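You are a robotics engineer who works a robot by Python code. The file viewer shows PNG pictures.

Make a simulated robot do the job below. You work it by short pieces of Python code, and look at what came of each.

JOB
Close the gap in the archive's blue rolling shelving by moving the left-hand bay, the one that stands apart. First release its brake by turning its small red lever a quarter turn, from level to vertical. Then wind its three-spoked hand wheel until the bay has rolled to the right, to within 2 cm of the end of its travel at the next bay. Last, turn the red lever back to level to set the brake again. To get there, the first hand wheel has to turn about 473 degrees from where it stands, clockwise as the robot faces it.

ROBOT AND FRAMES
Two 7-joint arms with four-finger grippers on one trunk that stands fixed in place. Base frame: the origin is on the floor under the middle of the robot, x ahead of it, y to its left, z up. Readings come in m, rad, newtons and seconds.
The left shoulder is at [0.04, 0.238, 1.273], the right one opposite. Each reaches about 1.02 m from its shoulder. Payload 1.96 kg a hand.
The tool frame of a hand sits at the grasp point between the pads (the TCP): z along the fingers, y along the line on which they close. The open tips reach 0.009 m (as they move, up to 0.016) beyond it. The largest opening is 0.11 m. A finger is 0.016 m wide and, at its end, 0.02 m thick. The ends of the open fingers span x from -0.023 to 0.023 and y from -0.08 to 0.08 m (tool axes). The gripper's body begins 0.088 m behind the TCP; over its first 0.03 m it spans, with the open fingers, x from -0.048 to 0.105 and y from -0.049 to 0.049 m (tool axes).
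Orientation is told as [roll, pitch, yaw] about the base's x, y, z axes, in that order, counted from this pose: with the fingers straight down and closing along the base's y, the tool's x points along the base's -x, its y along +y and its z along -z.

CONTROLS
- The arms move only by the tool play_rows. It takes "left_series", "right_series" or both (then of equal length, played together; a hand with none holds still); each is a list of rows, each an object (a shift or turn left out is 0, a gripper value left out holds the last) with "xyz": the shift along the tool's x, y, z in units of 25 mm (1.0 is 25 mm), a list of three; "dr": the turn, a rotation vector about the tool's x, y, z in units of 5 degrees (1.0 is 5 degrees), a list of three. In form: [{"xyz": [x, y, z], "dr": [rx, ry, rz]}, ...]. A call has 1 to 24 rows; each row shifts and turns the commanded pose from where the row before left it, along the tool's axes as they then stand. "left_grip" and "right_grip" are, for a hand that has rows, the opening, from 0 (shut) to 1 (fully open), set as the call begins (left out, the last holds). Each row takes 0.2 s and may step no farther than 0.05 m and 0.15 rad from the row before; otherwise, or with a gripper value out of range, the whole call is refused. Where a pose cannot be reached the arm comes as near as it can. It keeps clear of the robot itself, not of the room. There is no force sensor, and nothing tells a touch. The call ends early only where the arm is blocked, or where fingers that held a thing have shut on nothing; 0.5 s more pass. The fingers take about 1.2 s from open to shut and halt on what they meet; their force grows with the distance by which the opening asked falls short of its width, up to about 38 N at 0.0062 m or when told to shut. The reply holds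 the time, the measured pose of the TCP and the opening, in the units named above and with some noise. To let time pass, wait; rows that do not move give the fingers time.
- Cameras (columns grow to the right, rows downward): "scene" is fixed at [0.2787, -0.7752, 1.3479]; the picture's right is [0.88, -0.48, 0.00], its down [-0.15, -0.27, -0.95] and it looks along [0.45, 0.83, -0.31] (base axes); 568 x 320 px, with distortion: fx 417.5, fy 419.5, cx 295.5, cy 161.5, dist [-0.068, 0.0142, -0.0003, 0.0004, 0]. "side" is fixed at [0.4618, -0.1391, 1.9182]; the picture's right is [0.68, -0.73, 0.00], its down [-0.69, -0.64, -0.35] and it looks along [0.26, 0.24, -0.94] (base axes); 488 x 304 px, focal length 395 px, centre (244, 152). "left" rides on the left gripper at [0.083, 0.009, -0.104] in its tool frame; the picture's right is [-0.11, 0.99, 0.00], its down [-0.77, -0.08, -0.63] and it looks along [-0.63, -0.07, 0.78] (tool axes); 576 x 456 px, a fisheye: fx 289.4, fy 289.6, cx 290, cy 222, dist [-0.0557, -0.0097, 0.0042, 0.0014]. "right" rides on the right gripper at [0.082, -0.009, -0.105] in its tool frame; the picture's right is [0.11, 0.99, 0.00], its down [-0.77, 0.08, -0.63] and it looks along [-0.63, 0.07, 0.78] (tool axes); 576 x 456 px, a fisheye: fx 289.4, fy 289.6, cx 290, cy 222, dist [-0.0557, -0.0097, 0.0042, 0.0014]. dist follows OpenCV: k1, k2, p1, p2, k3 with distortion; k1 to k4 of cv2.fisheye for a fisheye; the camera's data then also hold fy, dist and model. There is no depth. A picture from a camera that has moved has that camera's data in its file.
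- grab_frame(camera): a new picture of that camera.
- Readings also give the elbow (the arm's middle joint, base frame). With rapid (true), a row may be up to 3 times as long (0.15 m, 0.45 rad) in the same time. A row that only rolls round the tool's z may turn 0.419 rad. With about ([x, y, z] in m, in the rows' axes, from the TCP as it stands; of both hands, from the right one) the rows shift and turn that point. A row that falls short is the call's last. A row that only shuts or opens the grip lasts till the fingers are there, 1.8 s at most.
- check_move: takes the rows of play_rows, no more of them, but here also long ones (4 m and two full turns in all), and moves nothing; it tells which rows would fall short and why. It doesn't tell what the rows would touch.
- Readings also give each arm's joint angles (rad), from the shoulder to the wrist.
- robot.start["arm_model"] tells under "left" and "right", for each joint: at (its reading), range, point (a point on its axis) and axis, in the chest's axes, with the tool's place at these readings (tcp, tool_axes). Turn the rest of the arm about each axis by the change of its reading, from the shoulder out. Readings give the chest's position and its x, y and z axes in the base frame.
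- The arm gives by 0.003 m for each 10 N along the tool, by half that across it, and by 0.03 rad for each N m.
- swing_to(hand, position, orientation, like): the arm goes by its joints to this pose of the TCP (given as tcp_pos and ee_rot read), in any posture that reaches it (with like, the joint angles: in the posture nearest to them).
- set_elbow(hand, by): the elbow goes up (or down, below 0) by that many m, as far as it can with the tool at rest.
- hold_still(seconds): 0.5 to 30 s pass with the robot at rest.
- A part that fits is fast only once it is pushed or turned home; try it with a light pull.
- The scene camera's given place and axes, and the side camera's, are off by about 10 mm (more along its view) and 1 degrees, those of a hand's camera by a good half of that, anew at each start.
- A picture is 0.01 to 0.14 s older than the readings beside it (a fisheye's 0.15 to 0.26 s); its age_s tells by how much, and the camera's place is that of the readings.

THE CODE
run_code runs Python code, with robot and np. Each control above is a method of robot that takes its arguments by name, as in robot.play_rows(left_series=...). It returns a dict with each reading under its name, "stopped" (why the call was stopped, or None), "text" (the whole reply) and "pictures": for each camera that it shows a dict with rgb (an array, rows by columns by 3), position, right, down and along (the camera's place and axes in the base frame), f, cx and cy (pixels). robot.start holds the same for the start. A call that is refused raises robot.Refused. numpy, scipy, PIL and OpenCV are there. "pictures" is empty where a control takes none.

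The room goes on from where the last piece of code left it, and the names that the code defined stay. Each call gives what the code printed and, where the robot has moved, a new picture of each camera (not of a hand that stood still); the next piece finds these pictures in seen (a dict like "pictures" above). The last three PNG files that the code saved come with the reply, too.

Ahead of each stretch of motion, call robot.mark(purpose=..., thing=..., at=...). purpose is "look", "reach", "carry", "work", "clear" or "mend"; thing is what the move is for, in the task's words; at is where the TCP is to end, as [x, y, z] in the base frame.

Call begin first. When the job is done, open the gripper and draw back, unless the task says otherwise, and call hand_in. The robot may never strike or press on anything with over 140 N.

Request:
begin()

```text
The code runs in /workdir/runs/start0.
time_s: 0.0
left_tcp_pos: [0.4989, 0.1714, 1.2974]
left_ee_rot: [0.002, 0.001, -0.065]
left_grip_width: 0.11
left_joint angles: [2.107, 0.653, -1.62, 1.864, -1.808, 2.115, -2.7]
left_elbow: [0.3602, 0.4804, 1.4604]
right_tcp_pos: [0.3124, -0.1899, 1.3351]
right_ee_rot: [0.001, 0.001, -0.069]
right_grip_width: 0.1099
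right_joint angles: [1.984, 0.714, -1.054, 2.276, -1.717, 2.438, -2.225]
right_elbow: [0.3562, -0.5057, 1.4315]
chest position: [-0.0011, -0.0, 1.2739]
chest axes: [[1.0, 0.0, 0.0], [0.0, 1.0, 0.0], [0.0, 0.0, 1.0]]
at 0 s; pictures: scene, right, left, side
```

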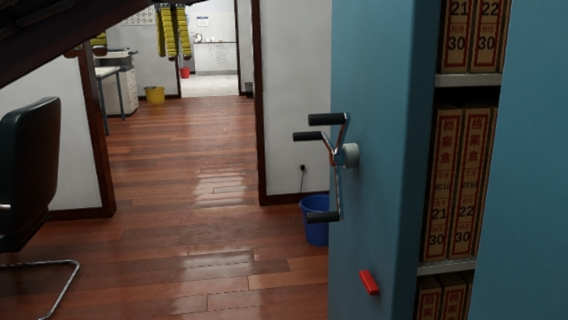

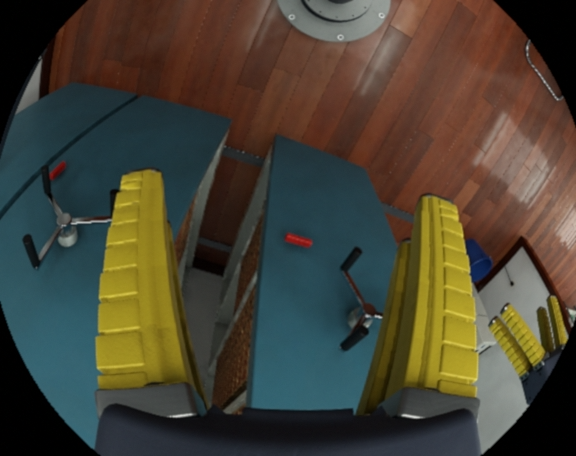

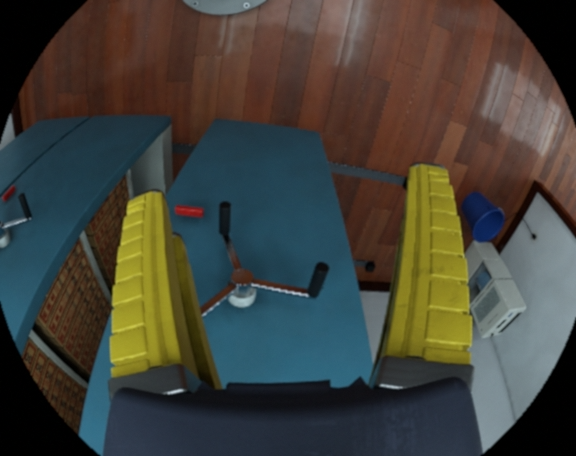

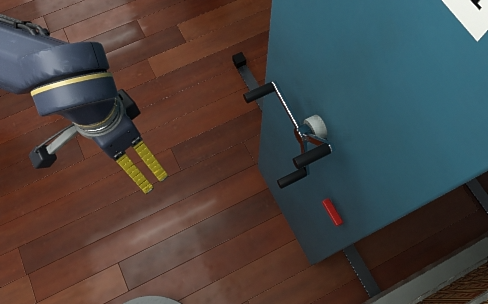

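```python
import numpy as np, cv2, json
from PIL import Image
s=robot.start
print(s.keys())
for k,v in s.items():
    if k not in('pictures',): print(k,v)
for k,p in s['pictures'].items():
    print(k,{a:b for a,b in p.items() if a!='rgb'})
    im=Image.fromarray(p['rgb']); im.save(f'/workdir/runs/start0/s_{k}.png')
def crop(p,box,name,sc=6):
    im=Image.fromarray(p['rgb']).crop(box); im=im.resize((im.width*sc,im.height*sc),Image.BICUBIC); im.save(name)
P=s['pictures']
crop(P['scene'],(270,90,430,310),'a.png',5)
crop(P['side'],(225,60,385,260),'b.png',5)
crop(P['left'],(160,180,350,330),'c.png',5)
```

```text
dict_keys(['stopped', 'text', 'time_s', 'left_tcp_pos', 'left_ee_rot', 'left_grip_width', 'left_joint angles', 'left_elbow', 'right_tcp_pos', 'right_ee_rot', 'right_grip_width', 'right_joint angles', 'right_elbow', 'chest position', 'chest axes', 'pictures', 'arm_model'])
stopped None
text time_s: 0.0
left_tcp_pos: [0.4989, 0.1714, 1.2974]
left_ee_rot: [0.002, 0.001, -0.065]
left_grip_width: 0.11
left_joint angles: [2.107, 0.653, -1.62, 1.864, -1.808, 2.115, -2.7]
left_elbow: [0.3602, 0.4804, 1.4604]
right_tcp_pos: [0.3124, -0.1899, 1.3351]
right_ee_rot: [0.001, 0.001, -0.069]
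right_grip_width: 0.1099
right_joint angles: [1.984, 0.714, -1.054, 2.276, -1.717, 2.438, -2.225]
right_elbow: [0.3562, -0.5057, 1.4315]
chest position: [-0.0011, -0.0, 1.2739]
chest axes: [[1.0, 0.0, 0.0], [0.0, 1.0, 0.0], [0.0, 0.0, 1.0]]
time_s 0.0
left_tcp_pos [0.4989, 0.1714, 1.2974]
left_ee_rot [0.002, 0.001, -0.065]
left_grip_width 0.11
left_joint angles [2.107, 0.653, -1.62, 1.864, -1.808, 2.115, -2.7]
left_elbow [0.3602, 0.4804, 1.4604]
right_tcp_pos [0.3124, -0.1899, 1.3351]
right_ee_rot [0.001, 0.001, -0.069]
right_grip_width 0.1099
right_joint angles [1.984, 0.714, -1.054, 2.276, -1.717, 2.438, -2.225]
right_elbow [0.3562, -0.5057, 1.4315]
chest position [-0.0011, -0.0, 1.2739]
chest axes [[1.0, 0.0, 0.0], [0.0, 1.0, 0.0], [0.0, 0.0, 1.0]]
arm_model {'left': {'at': [2.10714, 0.65345, -1.62036, 1.86419, -1.80746, 2.11621, -2.70002], 'range': [[-1.15192, 2.96706], [-0.40143, 2.56563], [-2.56563, 2.56563], [0.03491, 2.51327], [-2.86234, 2.86234], [-2.86234, 2.86234], [-3.00197, 3.00197]], 'point': [[0.04, 0.1611, 0.0], [0.04, 0.2383, 0.0], [0.1306, 0.319, 0.0539], [0.3601, 0.4811, 0.1884], [0.4228, 0.39, 0.2191], [0.4991, 0.1717, 0.2515], [0.4991, 0.1717, 0.1965]], 'axis': [[0.0, -1.0, 0.0], [-0.511, 0.0, 0.8596], [-0.6825, -0.608, -0.4057], [0.4845, 0.0393, -0.8739], [-0.3266, 0.9349, -0.139], [0.4214, 0.7566, 0.5], [0.0001, 0.0002, 1.0]], 'slides': [False, False, False, False, False, False, False], 'tcp': [0.4991, 0.1716, 0.0237], 'tool_axes': [[-0.9978, 0.0666, 0.0], [0.0666, 0.9978, -0.0002], [-0.0001, -0.0002, -1.0]]}, 'right': {'at': [1.98514, 0.71384, -1.05418, 2.27573, -1.71723, 2.43788, -2.22495], 'range': [[-1.15192, 2.96706], [-0.40143, 2.56563], [-2.56563, 2.56563], [0.03491, 2.51327], [-2.86234, 2.86234], [-2.86234, 2.86234], [-3.00197, 3.00197]], 'point':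 [[0.04, -0.1611, 0.0], [0.04, -0.2383, 0.0], [0.1319, -0.3252, 0.0404], [0.3568, -0.5063, 0.1572], [0.3589, -0.4071, 0.2149], [0.3115, -0.191, 0.29], [0.3115, -0.191, 0.235]], 'axis': [[0.0, -1.0, 0.0], [0.4026, 0.0, -0.9154], [0.6919, -0.6547, 0.3043], [-0.6461, -0.3734, 0.6657], [-0.2029, 0.9248, 0.3218], [-0.6502, 0.5721, -0.4999], [-0.0003, 0.0002, -1.0]], 'slides': [False, False, False, False, False, False, False], 'tcp': [0.3114, -0.191, 0.0622], 'tool_axes': [[-0.9977, 0.0673, 0.0003], [0.0673, 0.9977, 0.0002], [-0.0003, 0.0002, -1.0]]}}
scene {'position': array([ 0.2787, -0.7752,  1.3479]), 'right': array([ 0.8785, -0.4778,  0.    ]), 'down': array([-0.1493, -0.2746, -0.9499]), 'along': array([ 0.4538,  0.8345, -0.3125]), 'f': 417.5, 'cx': 295.5, 'cy': 161.5, 'fy': 419.5, 'dist': array([-0.068 ,  0.0142, -0.0003,  0.0004,  0.    ]), 'model': 'radial', 'age_s': 0.023}
right {'position': array([ 0.2284, -0.1962,  1.4404]), 'right': array([-3.900e-02,  9.992e-01,  3.000e-04]), 'down': array([0.7769, 0.0301, 0.6289]), 'along': array([ 0.6284,  0.0248, -0.7775]), 'f': 289.4, 'cx': 290.0, 'cy': 222.0, 'fy': 289.6, 'dist': array([-0.0557, -0.0097,  0.0042,  0.0014]), 'model': 'fisheye', 'age_s': 0.213}
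left {'position': array([0.4177, 0.1873, 1.4008]), 'right': array([ 1.726e-01,  9.850e-01, -5.000e-04]), 'down': array([ 0.765 , -0.1337,  0.63  ]), 'along': array([ 0.6204, -0.1091, -0.7767]), 'f': 289.4, 'cx': 290.0, 'cy': 222.0, 'fy': 289.6, 'dist': array([-0.0557, -0.0097,  0.0042,  0.0014]), 'model': 'fisheye', 'age_s': 0.19}
side {'position': array([ 0.4618, -0.1391,  1.9182]), 'right': array([ 0.682 , -0.7313,  0.    ]), 'down': array([-0.6854, -0.6392, -0.349 ]), 'along': array([ 0.2552,  0.238 , -0.9371]), 'f': 394.6, 'cx': 244.0, 'cy': 152.0, 'age_s': 0.042}
at 0 s; pictures: a.png, b.png, c.png
```

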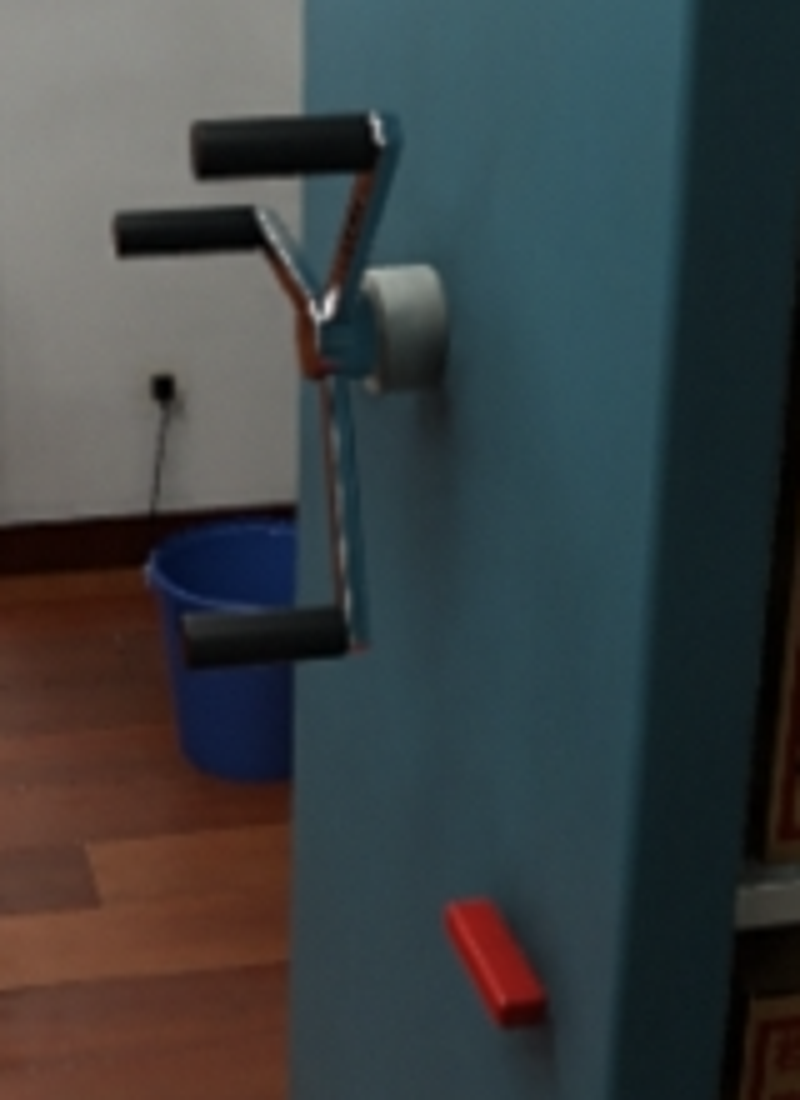

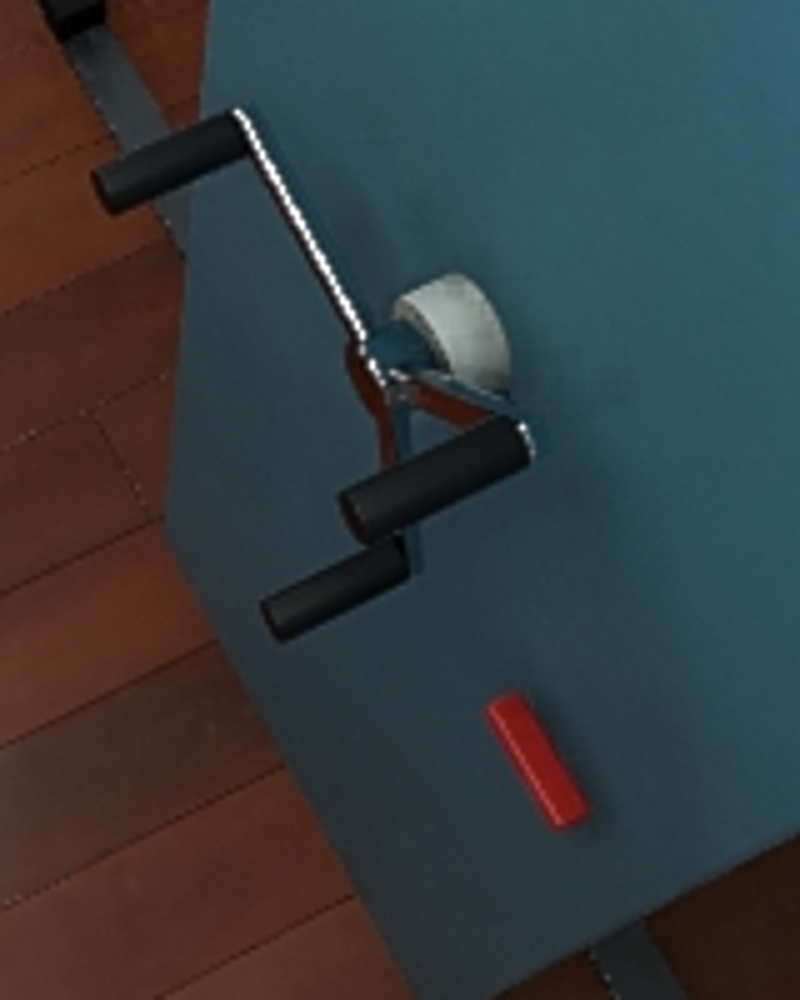

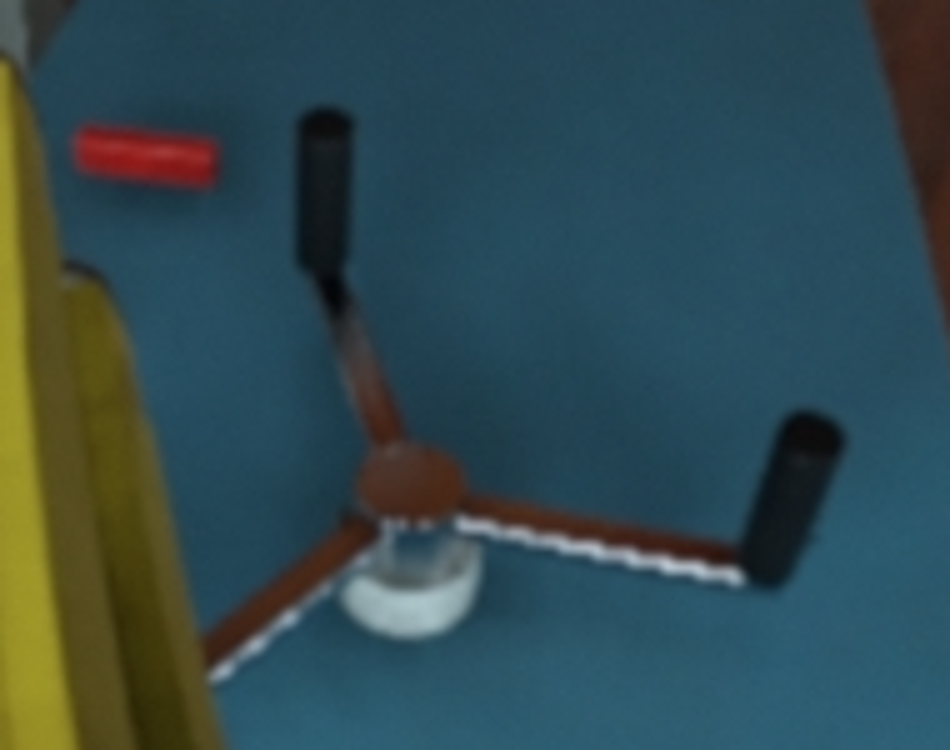

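```python
crop(P['right'],(260,210,410,370),'a.png',6)
crop(P['right'],(0,60,300,420),'b.png',3)
crop(P['left'],(0,80,420,456),'c.png',3)
```

```text
at 0 s; pictures: a.png, b.png, c.png
```

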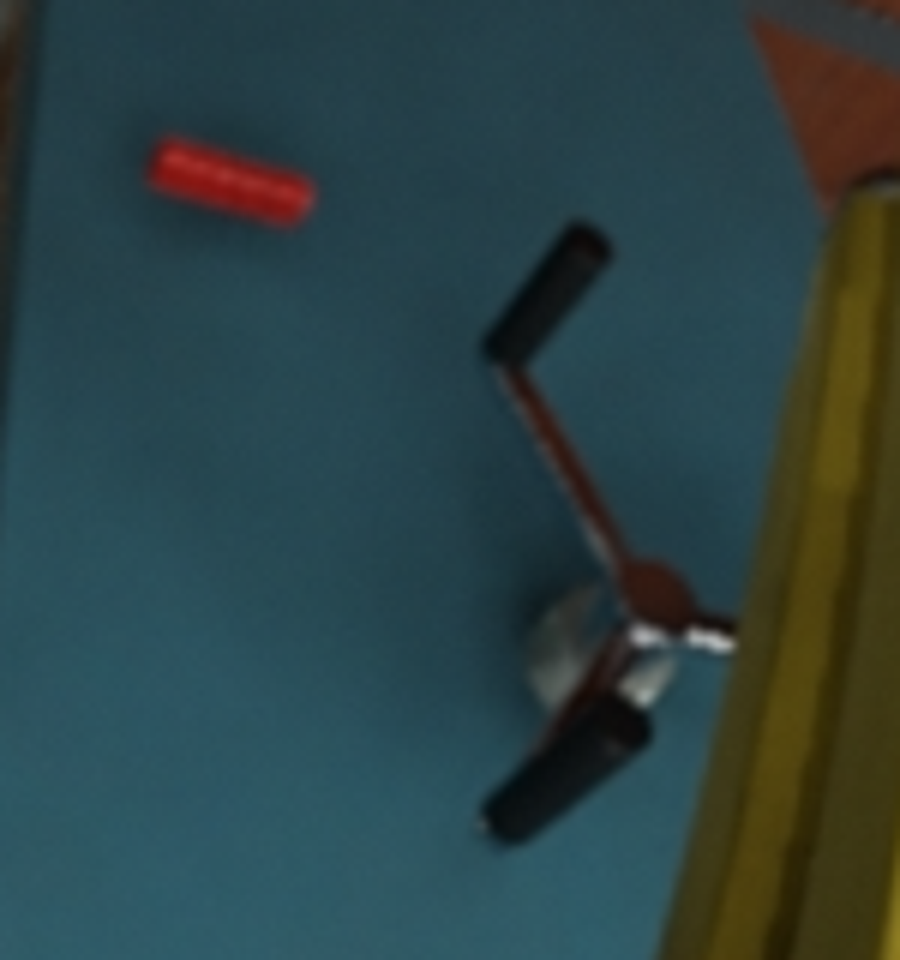

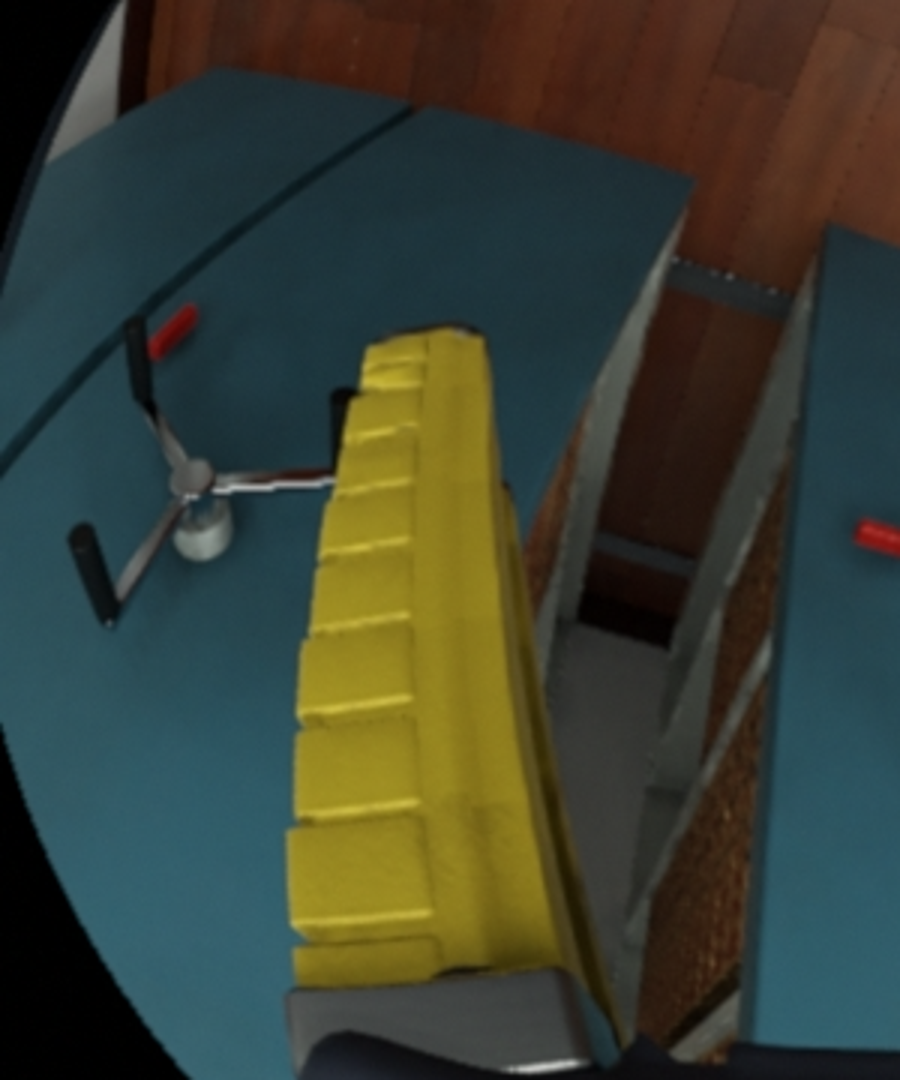

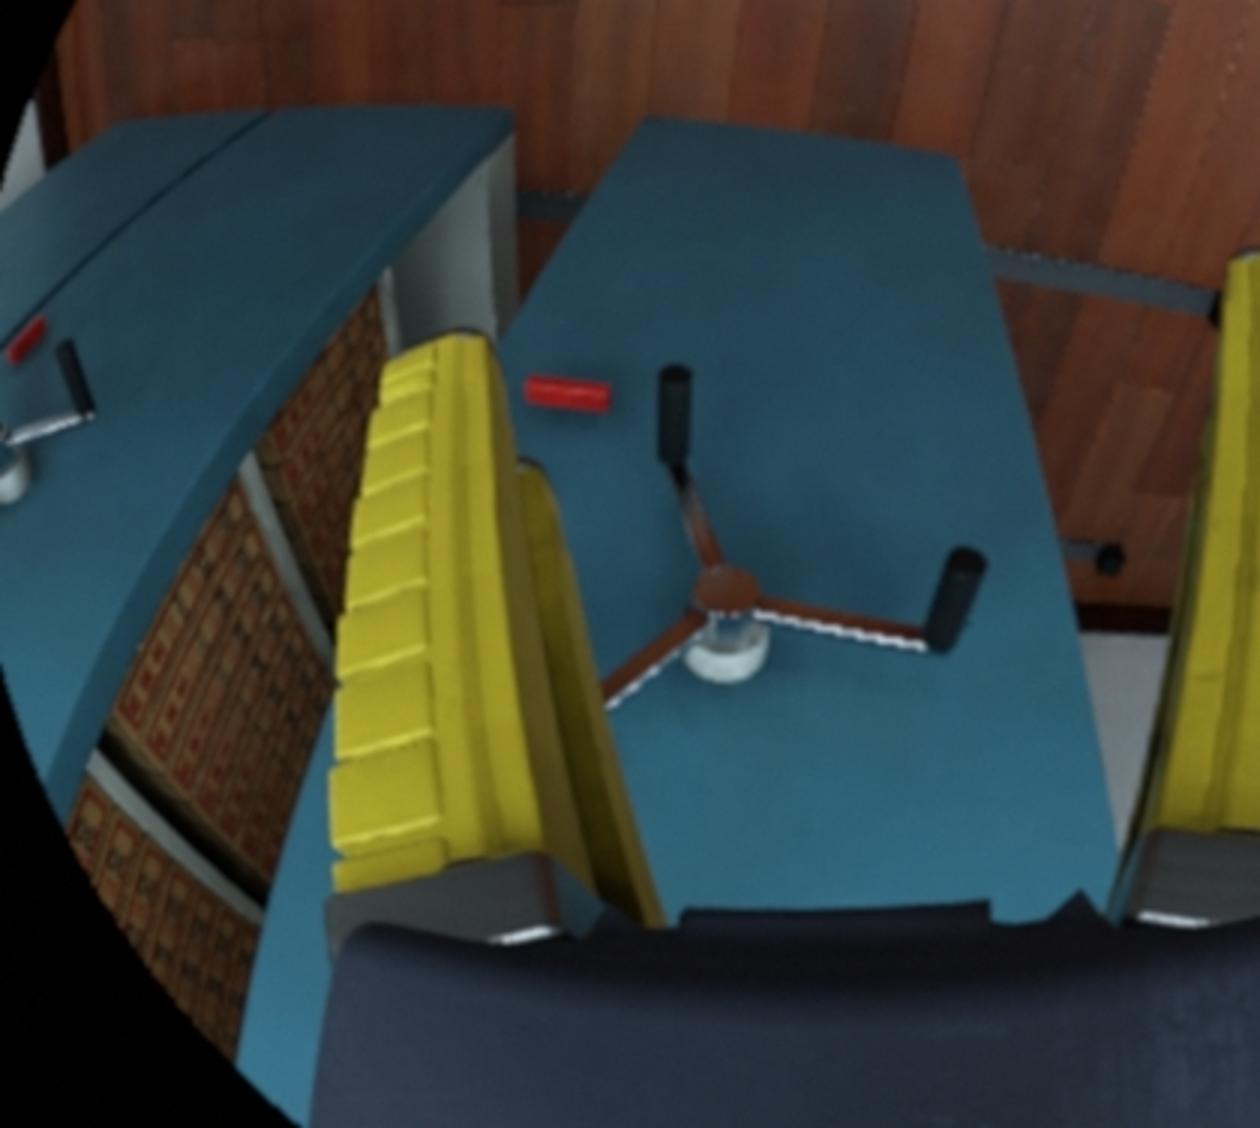

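```python
from scipy.spatial.transform import Rotation as Rot
from scipy.optimize import least_squares
def KM(p): return np.array([[p['f'],0,p['cx']],[0,p.get('fy',p['f']),p['cy']],[0,0,1.]])
def RM(p): return np.stack([p['right'],p['down'],p['along']],1)
def rayc(p,uv):
    uv=np.array(uv,float).reshape(1,1,2)
    m=p.get('model')
    if m=='fisheye':
        x=(uv[0,0,0]-p['cx'])/p['f']; y=(uv[0,0,1]-p['cy'])/p['fy']; td=np.hypot(x,y); t=td; k=p['dist']
        for _ in range(30):
            t-= (t*(1+k[0]*t**2+k[1]*t**4+k[2]*t**6+k[3]*t**8)-td)/(1+3*k[0]*t**2+5*k[1]*t**4+7*k[2]*t**6+9*k[3]*t**8)
        return np.array([np.sin(t)*x/td,np.sin(t)*y/td,np.cos(t)])
    if m=='radial': n=cv2.undistortPoints(uv,KM(p),np.array(p['dist']))[0,0]
    else: n=[(uv[0,0,0]-p['cx'])/p['f'],(uv[0,0,1]-p['cy'])/p['f']]
    d=np.array([n[0],n[1],1.]); return d/np.linalg.norm(d)
def ray(p,uv): 
    d=RM(p)@rayc(p,uv); return np.array(p['position']),d/np.linalg.norm(d)
def proj(p,X):
    c=RM(p).T@(np.array(X)-p['position']); m=p.get('model')
    if m=='fisheye':
        r=np.hypot(c[0],c[1]); t=np.arctan2(r,c[2]); k=p['dist']; td=t*(1+k[0]*t**2+k[1]*t**4+k[2]*t**6+k[3]*t**8)
        return np.array([p['cx']+p['f']*td*c[0]/r,p['cy']+p['fy']*td*c[1]/r])
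    if m=='radial': return cv2.projectPoints(c.reshape(1,1,3),np.zeros(3),np.zeros(3),KM(p),np.array(p['dist']))[0][0,0]
    return np.array([p['cx']+p['f']*c[0]/c[2],p['cy']+p['f']*c[1]/c[2]])
def tri(obs):
    A=np.zeros((3,3));b=np.zeros(3)
    for p,uv in obs:
        o,d=ray(p,uv); M=np.eye(3)-np.outer(d,d); A+=M;b+=M@o
    X=np.linalg.solve(A,b); return X,[np.round(proj(p,X)-uv,1) for p,uv in obs]
def cc(o,sc,uv): return (o[0]+uv[0]/sc,o[1]+uv[1]/sc)
S=lambda u,v:('scene',cc((270,90),5,(u,v))); D=lambda u,v:('side',cc((225,60),5,(u,v))); L=lambda u,v:('left',cc((160,180),5,(u,v))); R_=lambda u,v:('right',cc((260,210),6,(u,v)))
obs0={'Atip':[S(116,233),D(104,192),L(810,435)],'Abase':[S(260,227),D(240,133),L(765,570)],
'Btip':[S(195,150),D(353,518),R_(625,722)],'Bbase':[S(375,142),D(520,443),R_(505,825)],
'Ctip':[S(186,640),D(273,621),L(325,124),R_(590,243)],'Cbase':[S(345,632),D(402,560),L(322,262),R_(505,347)],
'hub':[S(308,340),D(368,385),L(411,482),R_(657,595)],
'levL':[S(468,912),D(505,703),L(216,165),R_(308,205)],'levR':[S(523,1008),D(573,817),L(78,148),R_(157,162)],
'bayBL':[('side',cc((225,60),5,(165,530))),('left',cc((0,80),3,(958,157))),('right',(365,169))],
'bayBR':[('side',(311,265)),('left',cc((0,80),3,(648,116))),('right',cc((0,60),3,(829,223)))],
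'bay2BL':[('left',cc((0,80),3,(513,108))),('right',cc((0,60),3,(694,180)))],
}
np.set_printoptions(precision=4,suppress=True,linewidth=160)
X0={}
for k,o in obs0.items():
    X,r=tri([(P[c],uv) for c,uv in o]); X0[k]=X; print(k,X,r)
```

```text
Atip [0.7952 0.1751 1.0628] [array([ 2.2, -0.4]), array([-2.8, -0.1]), array([-1.5, -0.6])]
Abase [0.8678 0.1493 1.0632] [array([ 1.6, -0.4]), array([-2.2, -1.2]), array([-2.1, -1.3])]
Btip [ 0.718  -0.0348  1.1617] [array([ 1.8, -2.6]), array([-3. , -0.8]), array([-2.4, -2.3])]
Bbase [ 0.7892 -0.0631  1.1637] [array([ 1.6, -2.8]), array([-3.2, -1.3]), array([-2.7, -2.3])]
Ctip [ 0.7314 -0.0071  0.9198] [array([ 1.3, -1.7]), array([-2.3, -2. ]), array([-0.9, -0.6]), array([-2.5, -1.6])]
Cbase [ 0.8038 -0.0331  0.9175] [array([ 1.3, -1.5]), array([-2.9, -2.3]), array([-1. , -1.4]), array([-2.7, -0.7])]
hub [0.8153 0.0217 1.0463] [array([ 1.6, -1.7]), array([-3., -2.]), array([-1.5, -0.6]), array([-2. , -1.6])]
levL [ 0.8172 -0.1194  0.8089] [array([ 0.9, -1.7]), array([-2.7, -3.1]), array([-0.8, -0.9]), array([-3.4, -1.2])]
levR [ 0.791  -0.1925  0.8104] [array([ 1. , -1.6]), array([-1.9, -2. ]), array([-0.2, -0.8]), array([-2.5, -0.9])]
bayBL [0.9569 0.2406 0.0552] [array([-1.9, -0.3]), array([0.2, 0.3]), array([-1.6,  0.4])]
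bayBR [ 0.7805 -0.253   0.0477] [array([-1.3, -2.3]), array([-0.6, -0.7]), array([-1.7,  0.1])]
bay2BL [ 0.6975 -0.4732  0.0651] [array([ 0.1, -0.6]), array([-0.2,  0.5])]
at 0 s; pictures: none, as the robot has not moved
```

```python
def avg(cam,n=6):
    ps=[robot.grab_frame(camera=cam)['pictures'][cam] for _ in range(n)]
    p=dict(ps[-1]); p['rgb']=np.clip(np.mean([q['rgb'].astype(float) for q in ps],0),0,255).round().astype(np.uint8)
    for k in('position','right','down','along'): p[k]=np.mean([q[k] for q in ps],0)
    return p
P0={c:avg(c) for c in('scene','side','left','right')}
def crop(p,box,name,sc=6,g=1.0):
    a=(255*(p['rgb']/255.)**g).astype(np.uint8)
    im=Image.fromarray(a).crop(box); im=im.resize((im.width*sc,im.height*sc),Image.BICUBIC); 
    if name: im.save(name)
    return im
def mont(ims,name):
    W=sum(i.width for i in ims);H=max(i.height for i in ims);m=Image.new('RGB',(W,H));x=0
    for i in ims: m.paste(i,(x,0));x+=i.width
    m.save(name)
mont([crop(P0['scene'],(350,260,390,305),None,12,.6),crop(P0['side'],(312,190,352,235),None,12,.6)],'a.png')
mont([crop(P0['left'],(168,190,213,235),None,12,.6),crop(P0['right'],(276,218,321,263),None,12,.6)],'b.png')
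crop(P0['side'],(90,110,190,210),'c.png',10,.7)
for c in('left','right'): print({a:b for a,b in P0[c].items() if a in('position','right','down','along')})
```

```text
{'position': array([0.4177, 0.1873, 1.4008]), 'right': array([ 0.1726,  0.985 , -0.0005]), 'down': array([ 0.765 , -0.1337,  0.63  ]), 'along': array([ 0.6204, -0.1091, -0.7767])}
{'position': array([ 0.2284, -0.1962,  1.4404]), 'right': array([-0.039 ,  0.9992,  0.0003]), 'down': array([0.7769, 0.0301, 0.6289]), 'along': array([ 0.6284,  0.0248, -0.7775])}
at 0 s; pictures: a.png, b.png, c.png
```

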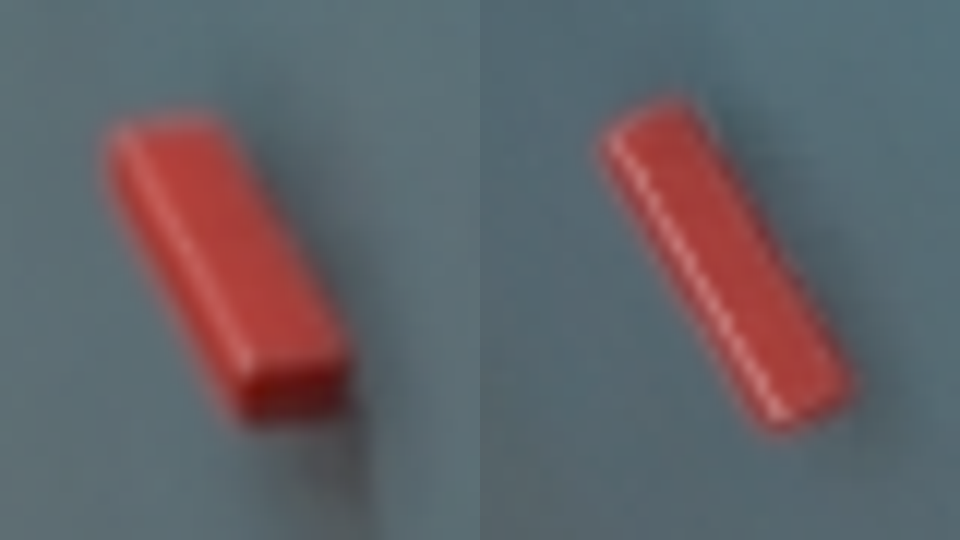

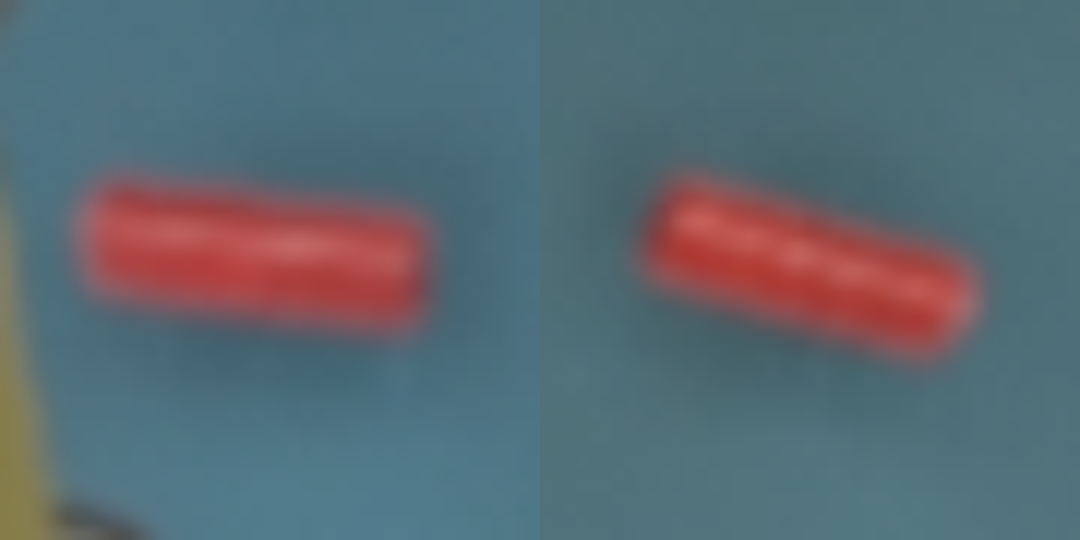

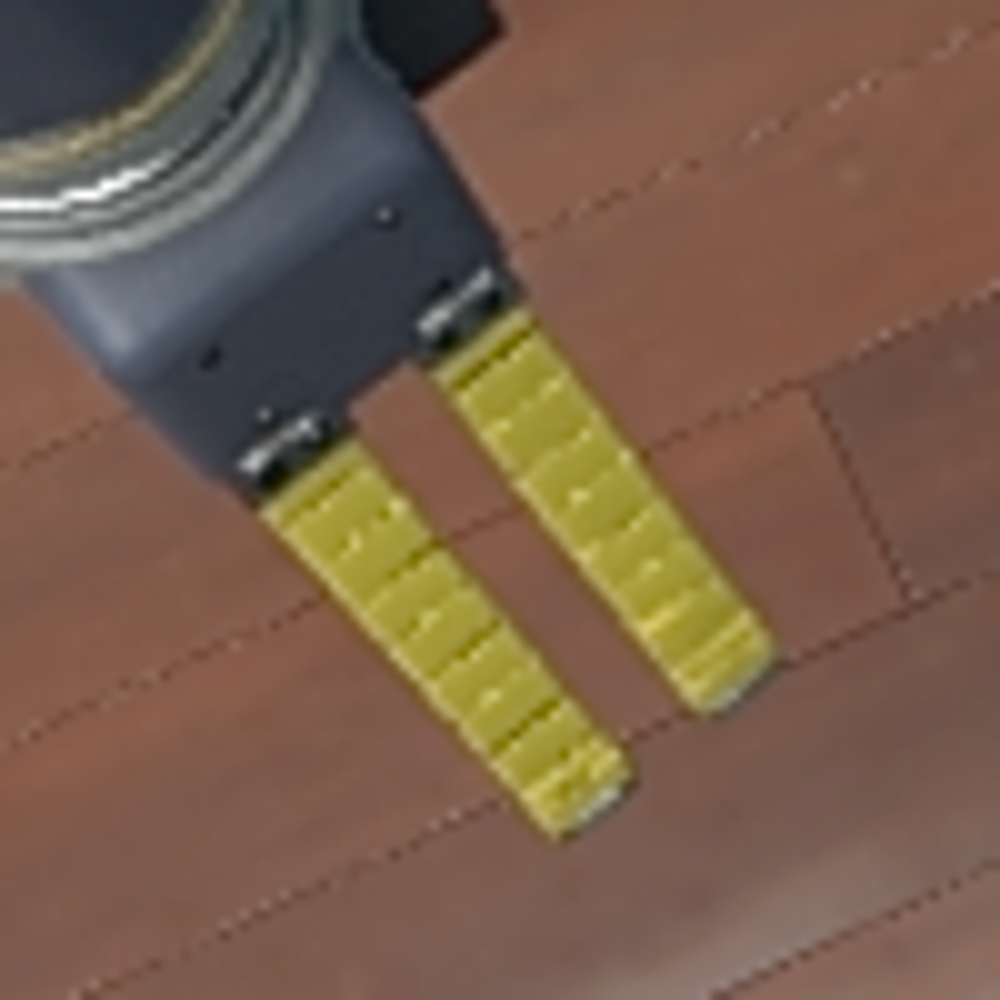

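```python
names=['psi','Hx','Hy','Hz','r','th','dtip','dbase','lu','lz','ln','lh','pn','uL','uR','zb','u2']
x0=dict(psi=-0.34,Hx=.815,Hy=.0217,Hz=1.046,r=.145,th=np.radians(53),dtip=-.07,dbase=.005,lu=.16,lz=-.237,ln=.05,lh=.039,pn=.06,uL=-.26,uR=.26,zb=.05,u2=.5)
def axes(psi): return np.array([np.cos(psi),np.sin(psi),0]),np.array([np.sin(psi),-np.cos(psi),0]),np.array([0,0,1.])
def pts(m,s=0,dth=0):
    n,u,z=axes(m['psi']);H0=np.array([m['Hx'],m['Hy'],m['Hz']]);H=H0+s*u;o={'hub':H}
    for k,a in(('B',0),('A',120),('C',240)):
        t=m['th']+np.radians(a)-dth;c=H+m['r']*(np.cos(t)*u+np.sin(t)*z)
        o[k+'tip']=c+m['dtip']*n;o[k+'base']=c+m['dbase']*n
    c=H+m['lu']*u+m['lz']*z+m['ln']*n;o['lev']=c;o['levL']=c-m['lh']*u;o['levR']=c+m['lh']*u
    for k,q,h in(('bayBL','uL',H),('bayBR','uR',H),('bay2BL','u2',H0)):
        o[k]=h+m[q]*u+m['pn']*n+(m['zb']-h[2])*z
    return o
cams=['scene','side','left','right']
def corr(p,d):
    q=dict(p);R=RM(p)@Rot.from_rotvec(d[3:]).as_matrix();q['position']=p['position']+RM(p)@d[:3]
    q['right'],q['down'],q['along']=R.T;return q
sig={'scene':[.006,.006,.01,.01,.01,.01],'side':[.006,.006,.01,.01,.01,.01],'left':[.0035,.0035,.005,.006,.006,.006],'right':[.0035,.0035,.005,.006,.006,.006]}
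OBS=[(k,c,P[c],uv,(1.0 if 'bay' in k or 'base' in k else .5),0,0) for k,o in obs0.items() for c,uv in o]
def fit(OBS,x0):
    def res(v):
        m=dict(zip(names,v));d={c:v[len(names)+6*i:len(names)+6*i+6] for i,c in enumerate(cams)}
        r=[(proj(corr(p,d[c]),pts(m,s,dth)[k])-uv)/w for k,c,p,uv,w,s,dth in OBS]
        return np.concatenate(r+[d[c]/sig[c] for c in cams])
    so=least_squares(res,[x0[k] for k in names]+[0]*24,x_scale=.01)
    v=so.x;sd=np.sqrt(np.diag(np.linalg.inv(so.jac.T@so.jac)))
    m=dict(zip(names,v));d={c:v[len(names)+6*i:len(names)+6*i+6] for i,c in enumerate(cams)}
    print('rms',np.sqrt(np.mean(so.fun**2)));print({k:(round(a,4),round(b,4)) for k,a,b in zip(names,v.tolist(),sd.tolist())});print(d)
    return m,d,so
M,DC,so=fit(OBS,x0)
print(np.degrees(M['psi']),np.degrees(M['th']),M['u2']-M['uR']); print(pts(M))
AM=robot.start['arm_model'];CH=np.array(robot.start['chest position'])
def fk(h,q,full=False):
    a=AM[h];R=np.eye(3);t=np.zeros(3);pp=[]
    for i in range(7):
        p=np.array(a['point'][i]);ax=np.array(a['axis'][i]);ax=ax/np.linalg.norm(ax)
        pp.append(R@p+t+CH)
        Ri=Rot.from_rotvec(ax*(q[i]-a['at'][i])).as_matrix()
        t=R@(p-Ri@p)+t;R=R@Ri
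    T=R@np.array(a['tcp'])+t+CH;Rt=R@np.array(a['tool_axes']).T
    return (T,Rt,pp) if full else (T,Rt)
R0=np.diag([-1.,1,-1])
def rpy2R(r): return Rot.from_euler('xyz',r).as_matrix()@R0
def R2rpy(R): return Rot.from_matrix(R@R0.T).as_euler('xyz')
print(rpy2R(s['left_ee_rot']),fk('left',s['left_joint angles']))
```

```text
rms 0.6085873127689162
{'psi': (-0.3433, 0.005), 'Hx': (0.8175, 0.0053), 'Hy': (0.0241, 0.0033), 'Hz': (1.0463, 0.005), 'r': (0.1406, 0.0013), 'th': (0.9282, 0.0045), 'dtip': (-0.0699, 0.001), 'dbase': (0.0074, 0.0011), 'lu': (0.1709, 0.0018), 'lz': (-0.2393, 0.0028), 'ln': (0.049, 0.0016), 'lh': (0.0386, 0.0006), 'pn': (0.066, 0.0069), 'uL': (-0.2657, 0.0088), 'uR': (0.2702, 0.0051), 'zb': (0.0191, 0.0259), 'u2': (0.5202, 0.0085)}
{'scene': array([ 0.0032, -0.0037,  0.0028,  0.0004,  0.0021,  0.0097]), 'side': array([-0.0009, -0.0039,  0.0044,  0.0026, -0.0058, -0.0077]), 'left': array([-0.0002,  0.0007, -0.0027,  0.0019,  0.0036,  0.0065]), 'right': array([-0.0011, -0.0031,  0.0016,  0.0006, -0.0048, -0.0014])}
-19.67180411728966 53.18245626593307 0.25003052798771463
{'hub': array([0.8175, 0.0241, 1.0463]), 'Btip': array([ 0.7233, -0.0317,  1.1588]), 'Bbase': array([ 0.7962, -0.0577,  1.1588]), 'Atip': array([0.7987, 0.1791, 1.063 ]), 'Abase': array([0.8715, 0.153 , 1.063 ]), 'Ctip': array([ 0.7331, -0.0045,  0.9171]), 'Cbase': array([ 0.8059, -0.0305,  0.9171]), 'lev': array([ 0.8061, -0.1533,  0.807 ]), 'levL': array([ 0.8191, -0.117 ,  0.807 ]), 'levR': array([ 0.7931, -0.1897,  0.807 ]), 'bayBL': array([0.9692, 0.2521, 0.0191]), 'bayBR': array([ 0.7888, -0.2525,  0.0191]), 'bay2BL': array([ 0.7046, -0.488 ,  0.0191])}
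[[-0.9979  0.065  -0.0009]
 [ 0.065   0.9979  0.0021]
 [ 0.001   0.002  -1.    ]] (array([0.4983, 0.1713, 1.2977]), array([[-0.9977,  0.0675,  0.0014],
       [ 0.0675,  0.9977, -0.0006],
       [-0.0015, -0.0005, -1.    ]]))
at 0 s; pictures: none, as the robot has not moved
```

```python
n,u,zz=axes(M['psi'])
def Rtool(a,n_=None):
    # a: direction of the tool's x (camera side) as the robot sees it: 0 right, 90 up
    a=np.radians(a);x=np.cos(a)*u+np.sin(a)*zz;return np.stack([x,np.cross(n,x),n],1)
def rows_from(p,R,poses):
    out=[]
    for q,Q in poses:
        out.append({'xyz':(R.T@(q-p)/.025).tolist(),'dr':(Rot.from_matrix(R.T@Q).as_rotvec()/np.radians(5)).tolist()});p,R=q,Q
    return out
cur={h:(np.array(s[h+'_tcp_pos']),rpy2R(s[h+'_ee_rot'])) for h in('left','right')}
pt=pts(M)
for a0,a1 in((0,90),(0,-90),(180,90),(180,270)):
    poses=[(pt['lev']-.1*n,Rtool(a0)),(pt['lev'],Rtool(a0)),(pt['lev'],Rtool(a1)),(pt['lev']-.1*n+.25*u,Rtool(a1)),(pt['lev']+.25*u,Rtool(a1)),(pt['lev']+.25*u,Rtool(a0))]
    r=robot.check_move(right_series=rows_from(*cur['right'],poses));print(a0,a1,r['text'])
for a in(-90,0,90,180):
    poses=[(pt['Atip']-.06*n,Rtool(a))]+[(pts(M,.245*t/473,np.radians(t))['Atip']+.035*n,Rtool(a)) for t in np.linspace(0,480,21)]
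    r=robot.check_move(left_series=rows_from(*cur['left'],poses));print('L',a,r['text'])
print(r.keys())
```

```text
0 90 right hand would fall short: row 1, 2, 3, 4, 5, 6 (row 1: joint 3, 5 at its end (1 is at the shoulder); short by 0.209 m and 0.611 rad; another posture of the arm reaches the last pose)
0 -90 right hand would fall short: row 1, 2, 3, 4, 5, 6 (row 1: joint 3, 5 at its end (1 is at the shoulder); short by 0.209 m and 0.611 rad; another posture of the arm reaches the last pose)
180 90 right hand would fall short: row 1, 2, 3, 4, 5, 6 (row 1: joint 4 at its end (1 is at the shoulder); short by 0.51 m and 1.728 rad; another posture of the arm reaches the last pose)
180 270 right hand would fall short: row 1, 2, 3, 4, 5, 6 (row 1: joint 4 at its end (1 is at the shoulder); short by 0.51 m and 1.728 rad; another posture of the arm reaches the last pose)
L -90 left hand would fall short: row 1, 2, 3, 4, 5, 6, 7, 8, 9, 10, 11, 12, 13, 14, 15, 16, 17, 18, 19, 20, 21, 22 (row 1: joint 5 at its end (1 is at the shoulder); short by 0.122 m and 0.576 rad; another posture of the arm reaches the last pose)
L 0 left hand would fall short: row 3, 4, 5, 6, 7, 8, 9, 10, 11, 12, 13, 14, 15, 16, 17, 18, 19, 20, 21, 22 (row 3: joint 5 at its end (1 is at the shoulder); short by 0.013 m and 0.0 rad; another posture of the arm reaches the last pose)
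L 90 every row is in reach
L 180 left hand would fall short: row 1, 2, 3, 4, 5, 6, 7, 8, 9, 10, 11, 12, 13, 14, 15, 16, 17, 18, 19, 20, 21, 22 (row 1: joint 3, 5 at its end (1 is at the shoulder); short by 0.137 m and 0.925 rad; another posture of the arm reaches the last pose)
dict_keys(['stopped', 'text', 'left hand would fall short', 'pictures'])
at 0 s; pictures: scene, side
```

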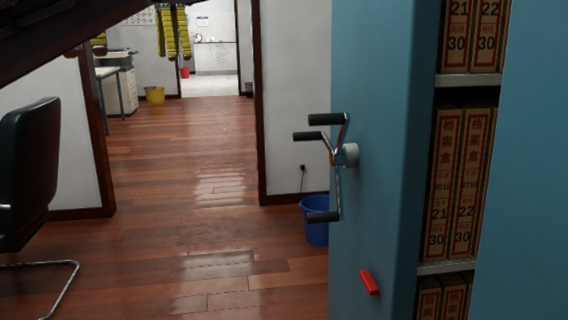

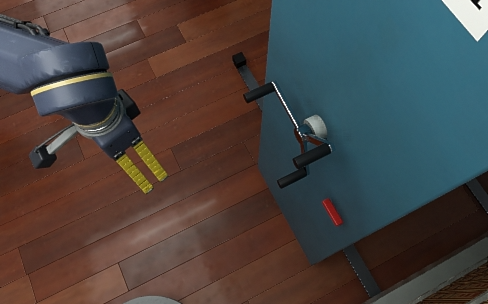

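```python
LIM=np.array(AM['left']['range'])
def swivel(h,q):
    T,R,pp=fk(h,q,True);S_,E,W=pp[1],pp[3],pp[5];a=(W-S_)/np.linalg.norm(W-S_)
    dn=-zz+a*(a@zz);dn/=np.linalg.norm(dn);out=np.cross(a,dn)*(1 if h=='left' else -1)
    e=E-S_;return np.arctan2(e@out,e@dn)
def ik(h,p,R,q0,sw):
    def f(q):
        T,Q=fk(h,q);return np.concatenate([(T-p),.3*Rot.from_matrix(R.T@Q).as_rotvec(),[.1*(swivel(h,q)-sw)]])
    so=least_squares(f,q0,method='lm');return so.x,np.linalg.norm(so.fun)
wrap=lambda q:(q+np.pi)%(2*np.pi)-np.pi
q0={h:np.array(s[h+'_joint angles']) for h in('left','right')}
print([np.degrees(swivel(h,q0[h])) for h in q0])
for tgt in(pt['lev'],pt['lev']+.25*u):
  for sw in(20,45,70,95):
    for g in([1,.5,-1,1.3,-2,1,0],[1,.5,-1,1.3,1,-1,0]):
        q,e=ik('right',tgt,Rtool(0),g,np.radians(sw));print('R',sw,wrap(q),round(e,4),fk('right',q,True)[2][3])
for sw in(20,45,70,95):
    for g in([1,.5,-1,1.3,-2,1,0],[1,.5,-1,1.3,1,-1,0]):
        q,e=ik('left',pt['Atip'],Rtool(90),g,np.radians(sw));print('L',sw,wrap(q),round(e,4),fk('left',q,True)[2][3])
```

```text
[np.float64(96.22994419185972), np.float64(75.09328239815146)]
R 20 [ 0.5435 -0.019  -0.571   0.874   1.3913  0.952  -3.1031] 0.0 [ 0.2913 -0.212   0.9099]
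R 20 [ 0.5436 -0.0191 -0.5705  0.8736 -1.246  -0.9518  0.5434] 0.0 [ 0.2913 -0.212   0.9099]
R 45 [ 0.6562  0.0959 -0.981   0.8736 -0.8242 -1.192   0.6813] 0.0 [ 0.3238 -0.2533  0.934 ]
R 45 [ 0.6562  0.0959 -0.981   0.8736 -0.8242 -1.192   0.6813] 0.0 [ 0.3238 -0.2533  0.934 ]
R 70 [ 0.8068  0.1553 -1.4061  0.8736 -0.423  -1.4042  0.8813] 0.0 [ 0.362  -0.2745  0.9719]
R 70 [ 0.8068  0.1553 -1.4061  0.8736 -0.423  -1.4042  0.8813] 0.0 [ 0.362  -0.2745  0.9719]
R 95 [ 0.9693  0.1472 -1.8368  0.8737 -0.0307 -1.5641  1.1135] 0.0 [ 0.3988 -0.2716  1.0164]
R 95 [ 0.9693  0.1472 -1.8368  0.8737 -0.0307 -1.5641  1.1135] 0.0 [ 0.3988 -0.2716  1.0164]
R 20 [ 0.2239  0.2215 -0.1436  1.3142  1.5622  0.4938 -3.1246] 0.0 [ 0.1668 -0.3309  0.8592]
R 20 [ 0.2239  0.2215 -0.1432  1.3138 -1.329  -0.4936  0.2681] 0.0 [ 0.1668 -0.3309  0.8592]
R 45 [ 0.3061  0.4408 -0.5402  1.3138 -1.0186 -0.8319  0.4823] 0.0 [ 0.1887 -0.4117  0.8939]
R 45 [ 0.3061  0.4408 -0.5402  1.3138 -1.0186 -0.8319  0.4823] 0.0 [ 0.1887 -0.4117  0.8939]
R 70 [ 0.4934  0.608  -1.0046  1.3138 -0.7112 -1.1529  0.7467] 0.0 [ 0.2341 -0.4682  0.9484]
R 70 [ 0.4934  0.608  -1.0046  1.3138 -0.7112 -1.1529  0.7467] 0.0 [ 0.2341 -0.4682  0.9484]
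R 95 [ 0.7714  0.6768 -1.542   1.3139 -0.3819 -1.4425  1.0496] 0.0 [ 0.2946 -0.4896  1.0124]
R 95 [ 0.7714  0.6768 -1.542   1.3139 -0.3819 -1.4425  1.0496] 0.0 [ 0.2946 -0.4896  1.0124]
L 20 [ 0.523   0.2389 -0.2426  1.6562 -2.8299  0.6168 -0.2364] 0.0 [0.2824 0.3353 0.9159]
L 20 [ 0.5231  0.239  -0.2428  1.6559  0.6276 -0.6166 -3.0619] 0.0 [0.2824 0.3353 0.9159]
L 45 [ 0.6489  0.4941 -0.6233  1.6562  3.0658  0.5026  0.5457] 0.0 [0.3013 0.4312 0.9724]
L 45 [ 0.6489  0.4941 -0.6234  1.6558  0.1794 -0.5024 -2.3404] 0.0 [0.3013 0.4312 0.9724]
L 70 [ 0.9045  0.678  -1.1011  1.6562  2.5866  0.5812  1.3158] 0.0 [0.3336 0.4929 1.0612]
L 70 [ 0.9046  0.678  -1.101   1.6558 -0.2582 -0.581  -1.5287] 0.0 [0.3336 0.4929 1.0613]
L 95 [ 1.2674  0.7301 -1.6727  1.6561  2.3149  0.793   1.8163] 0.0 [0.3735 0.5089 1.1656]
L 95 [ 1.2674  0.73   -1.6726  1.6558 -0.4139 -0.7928 -0.9123] 0.0 [0.3735 0.5089 1.1657]
at 0 s; pictures: none, as the robot has not moved
```

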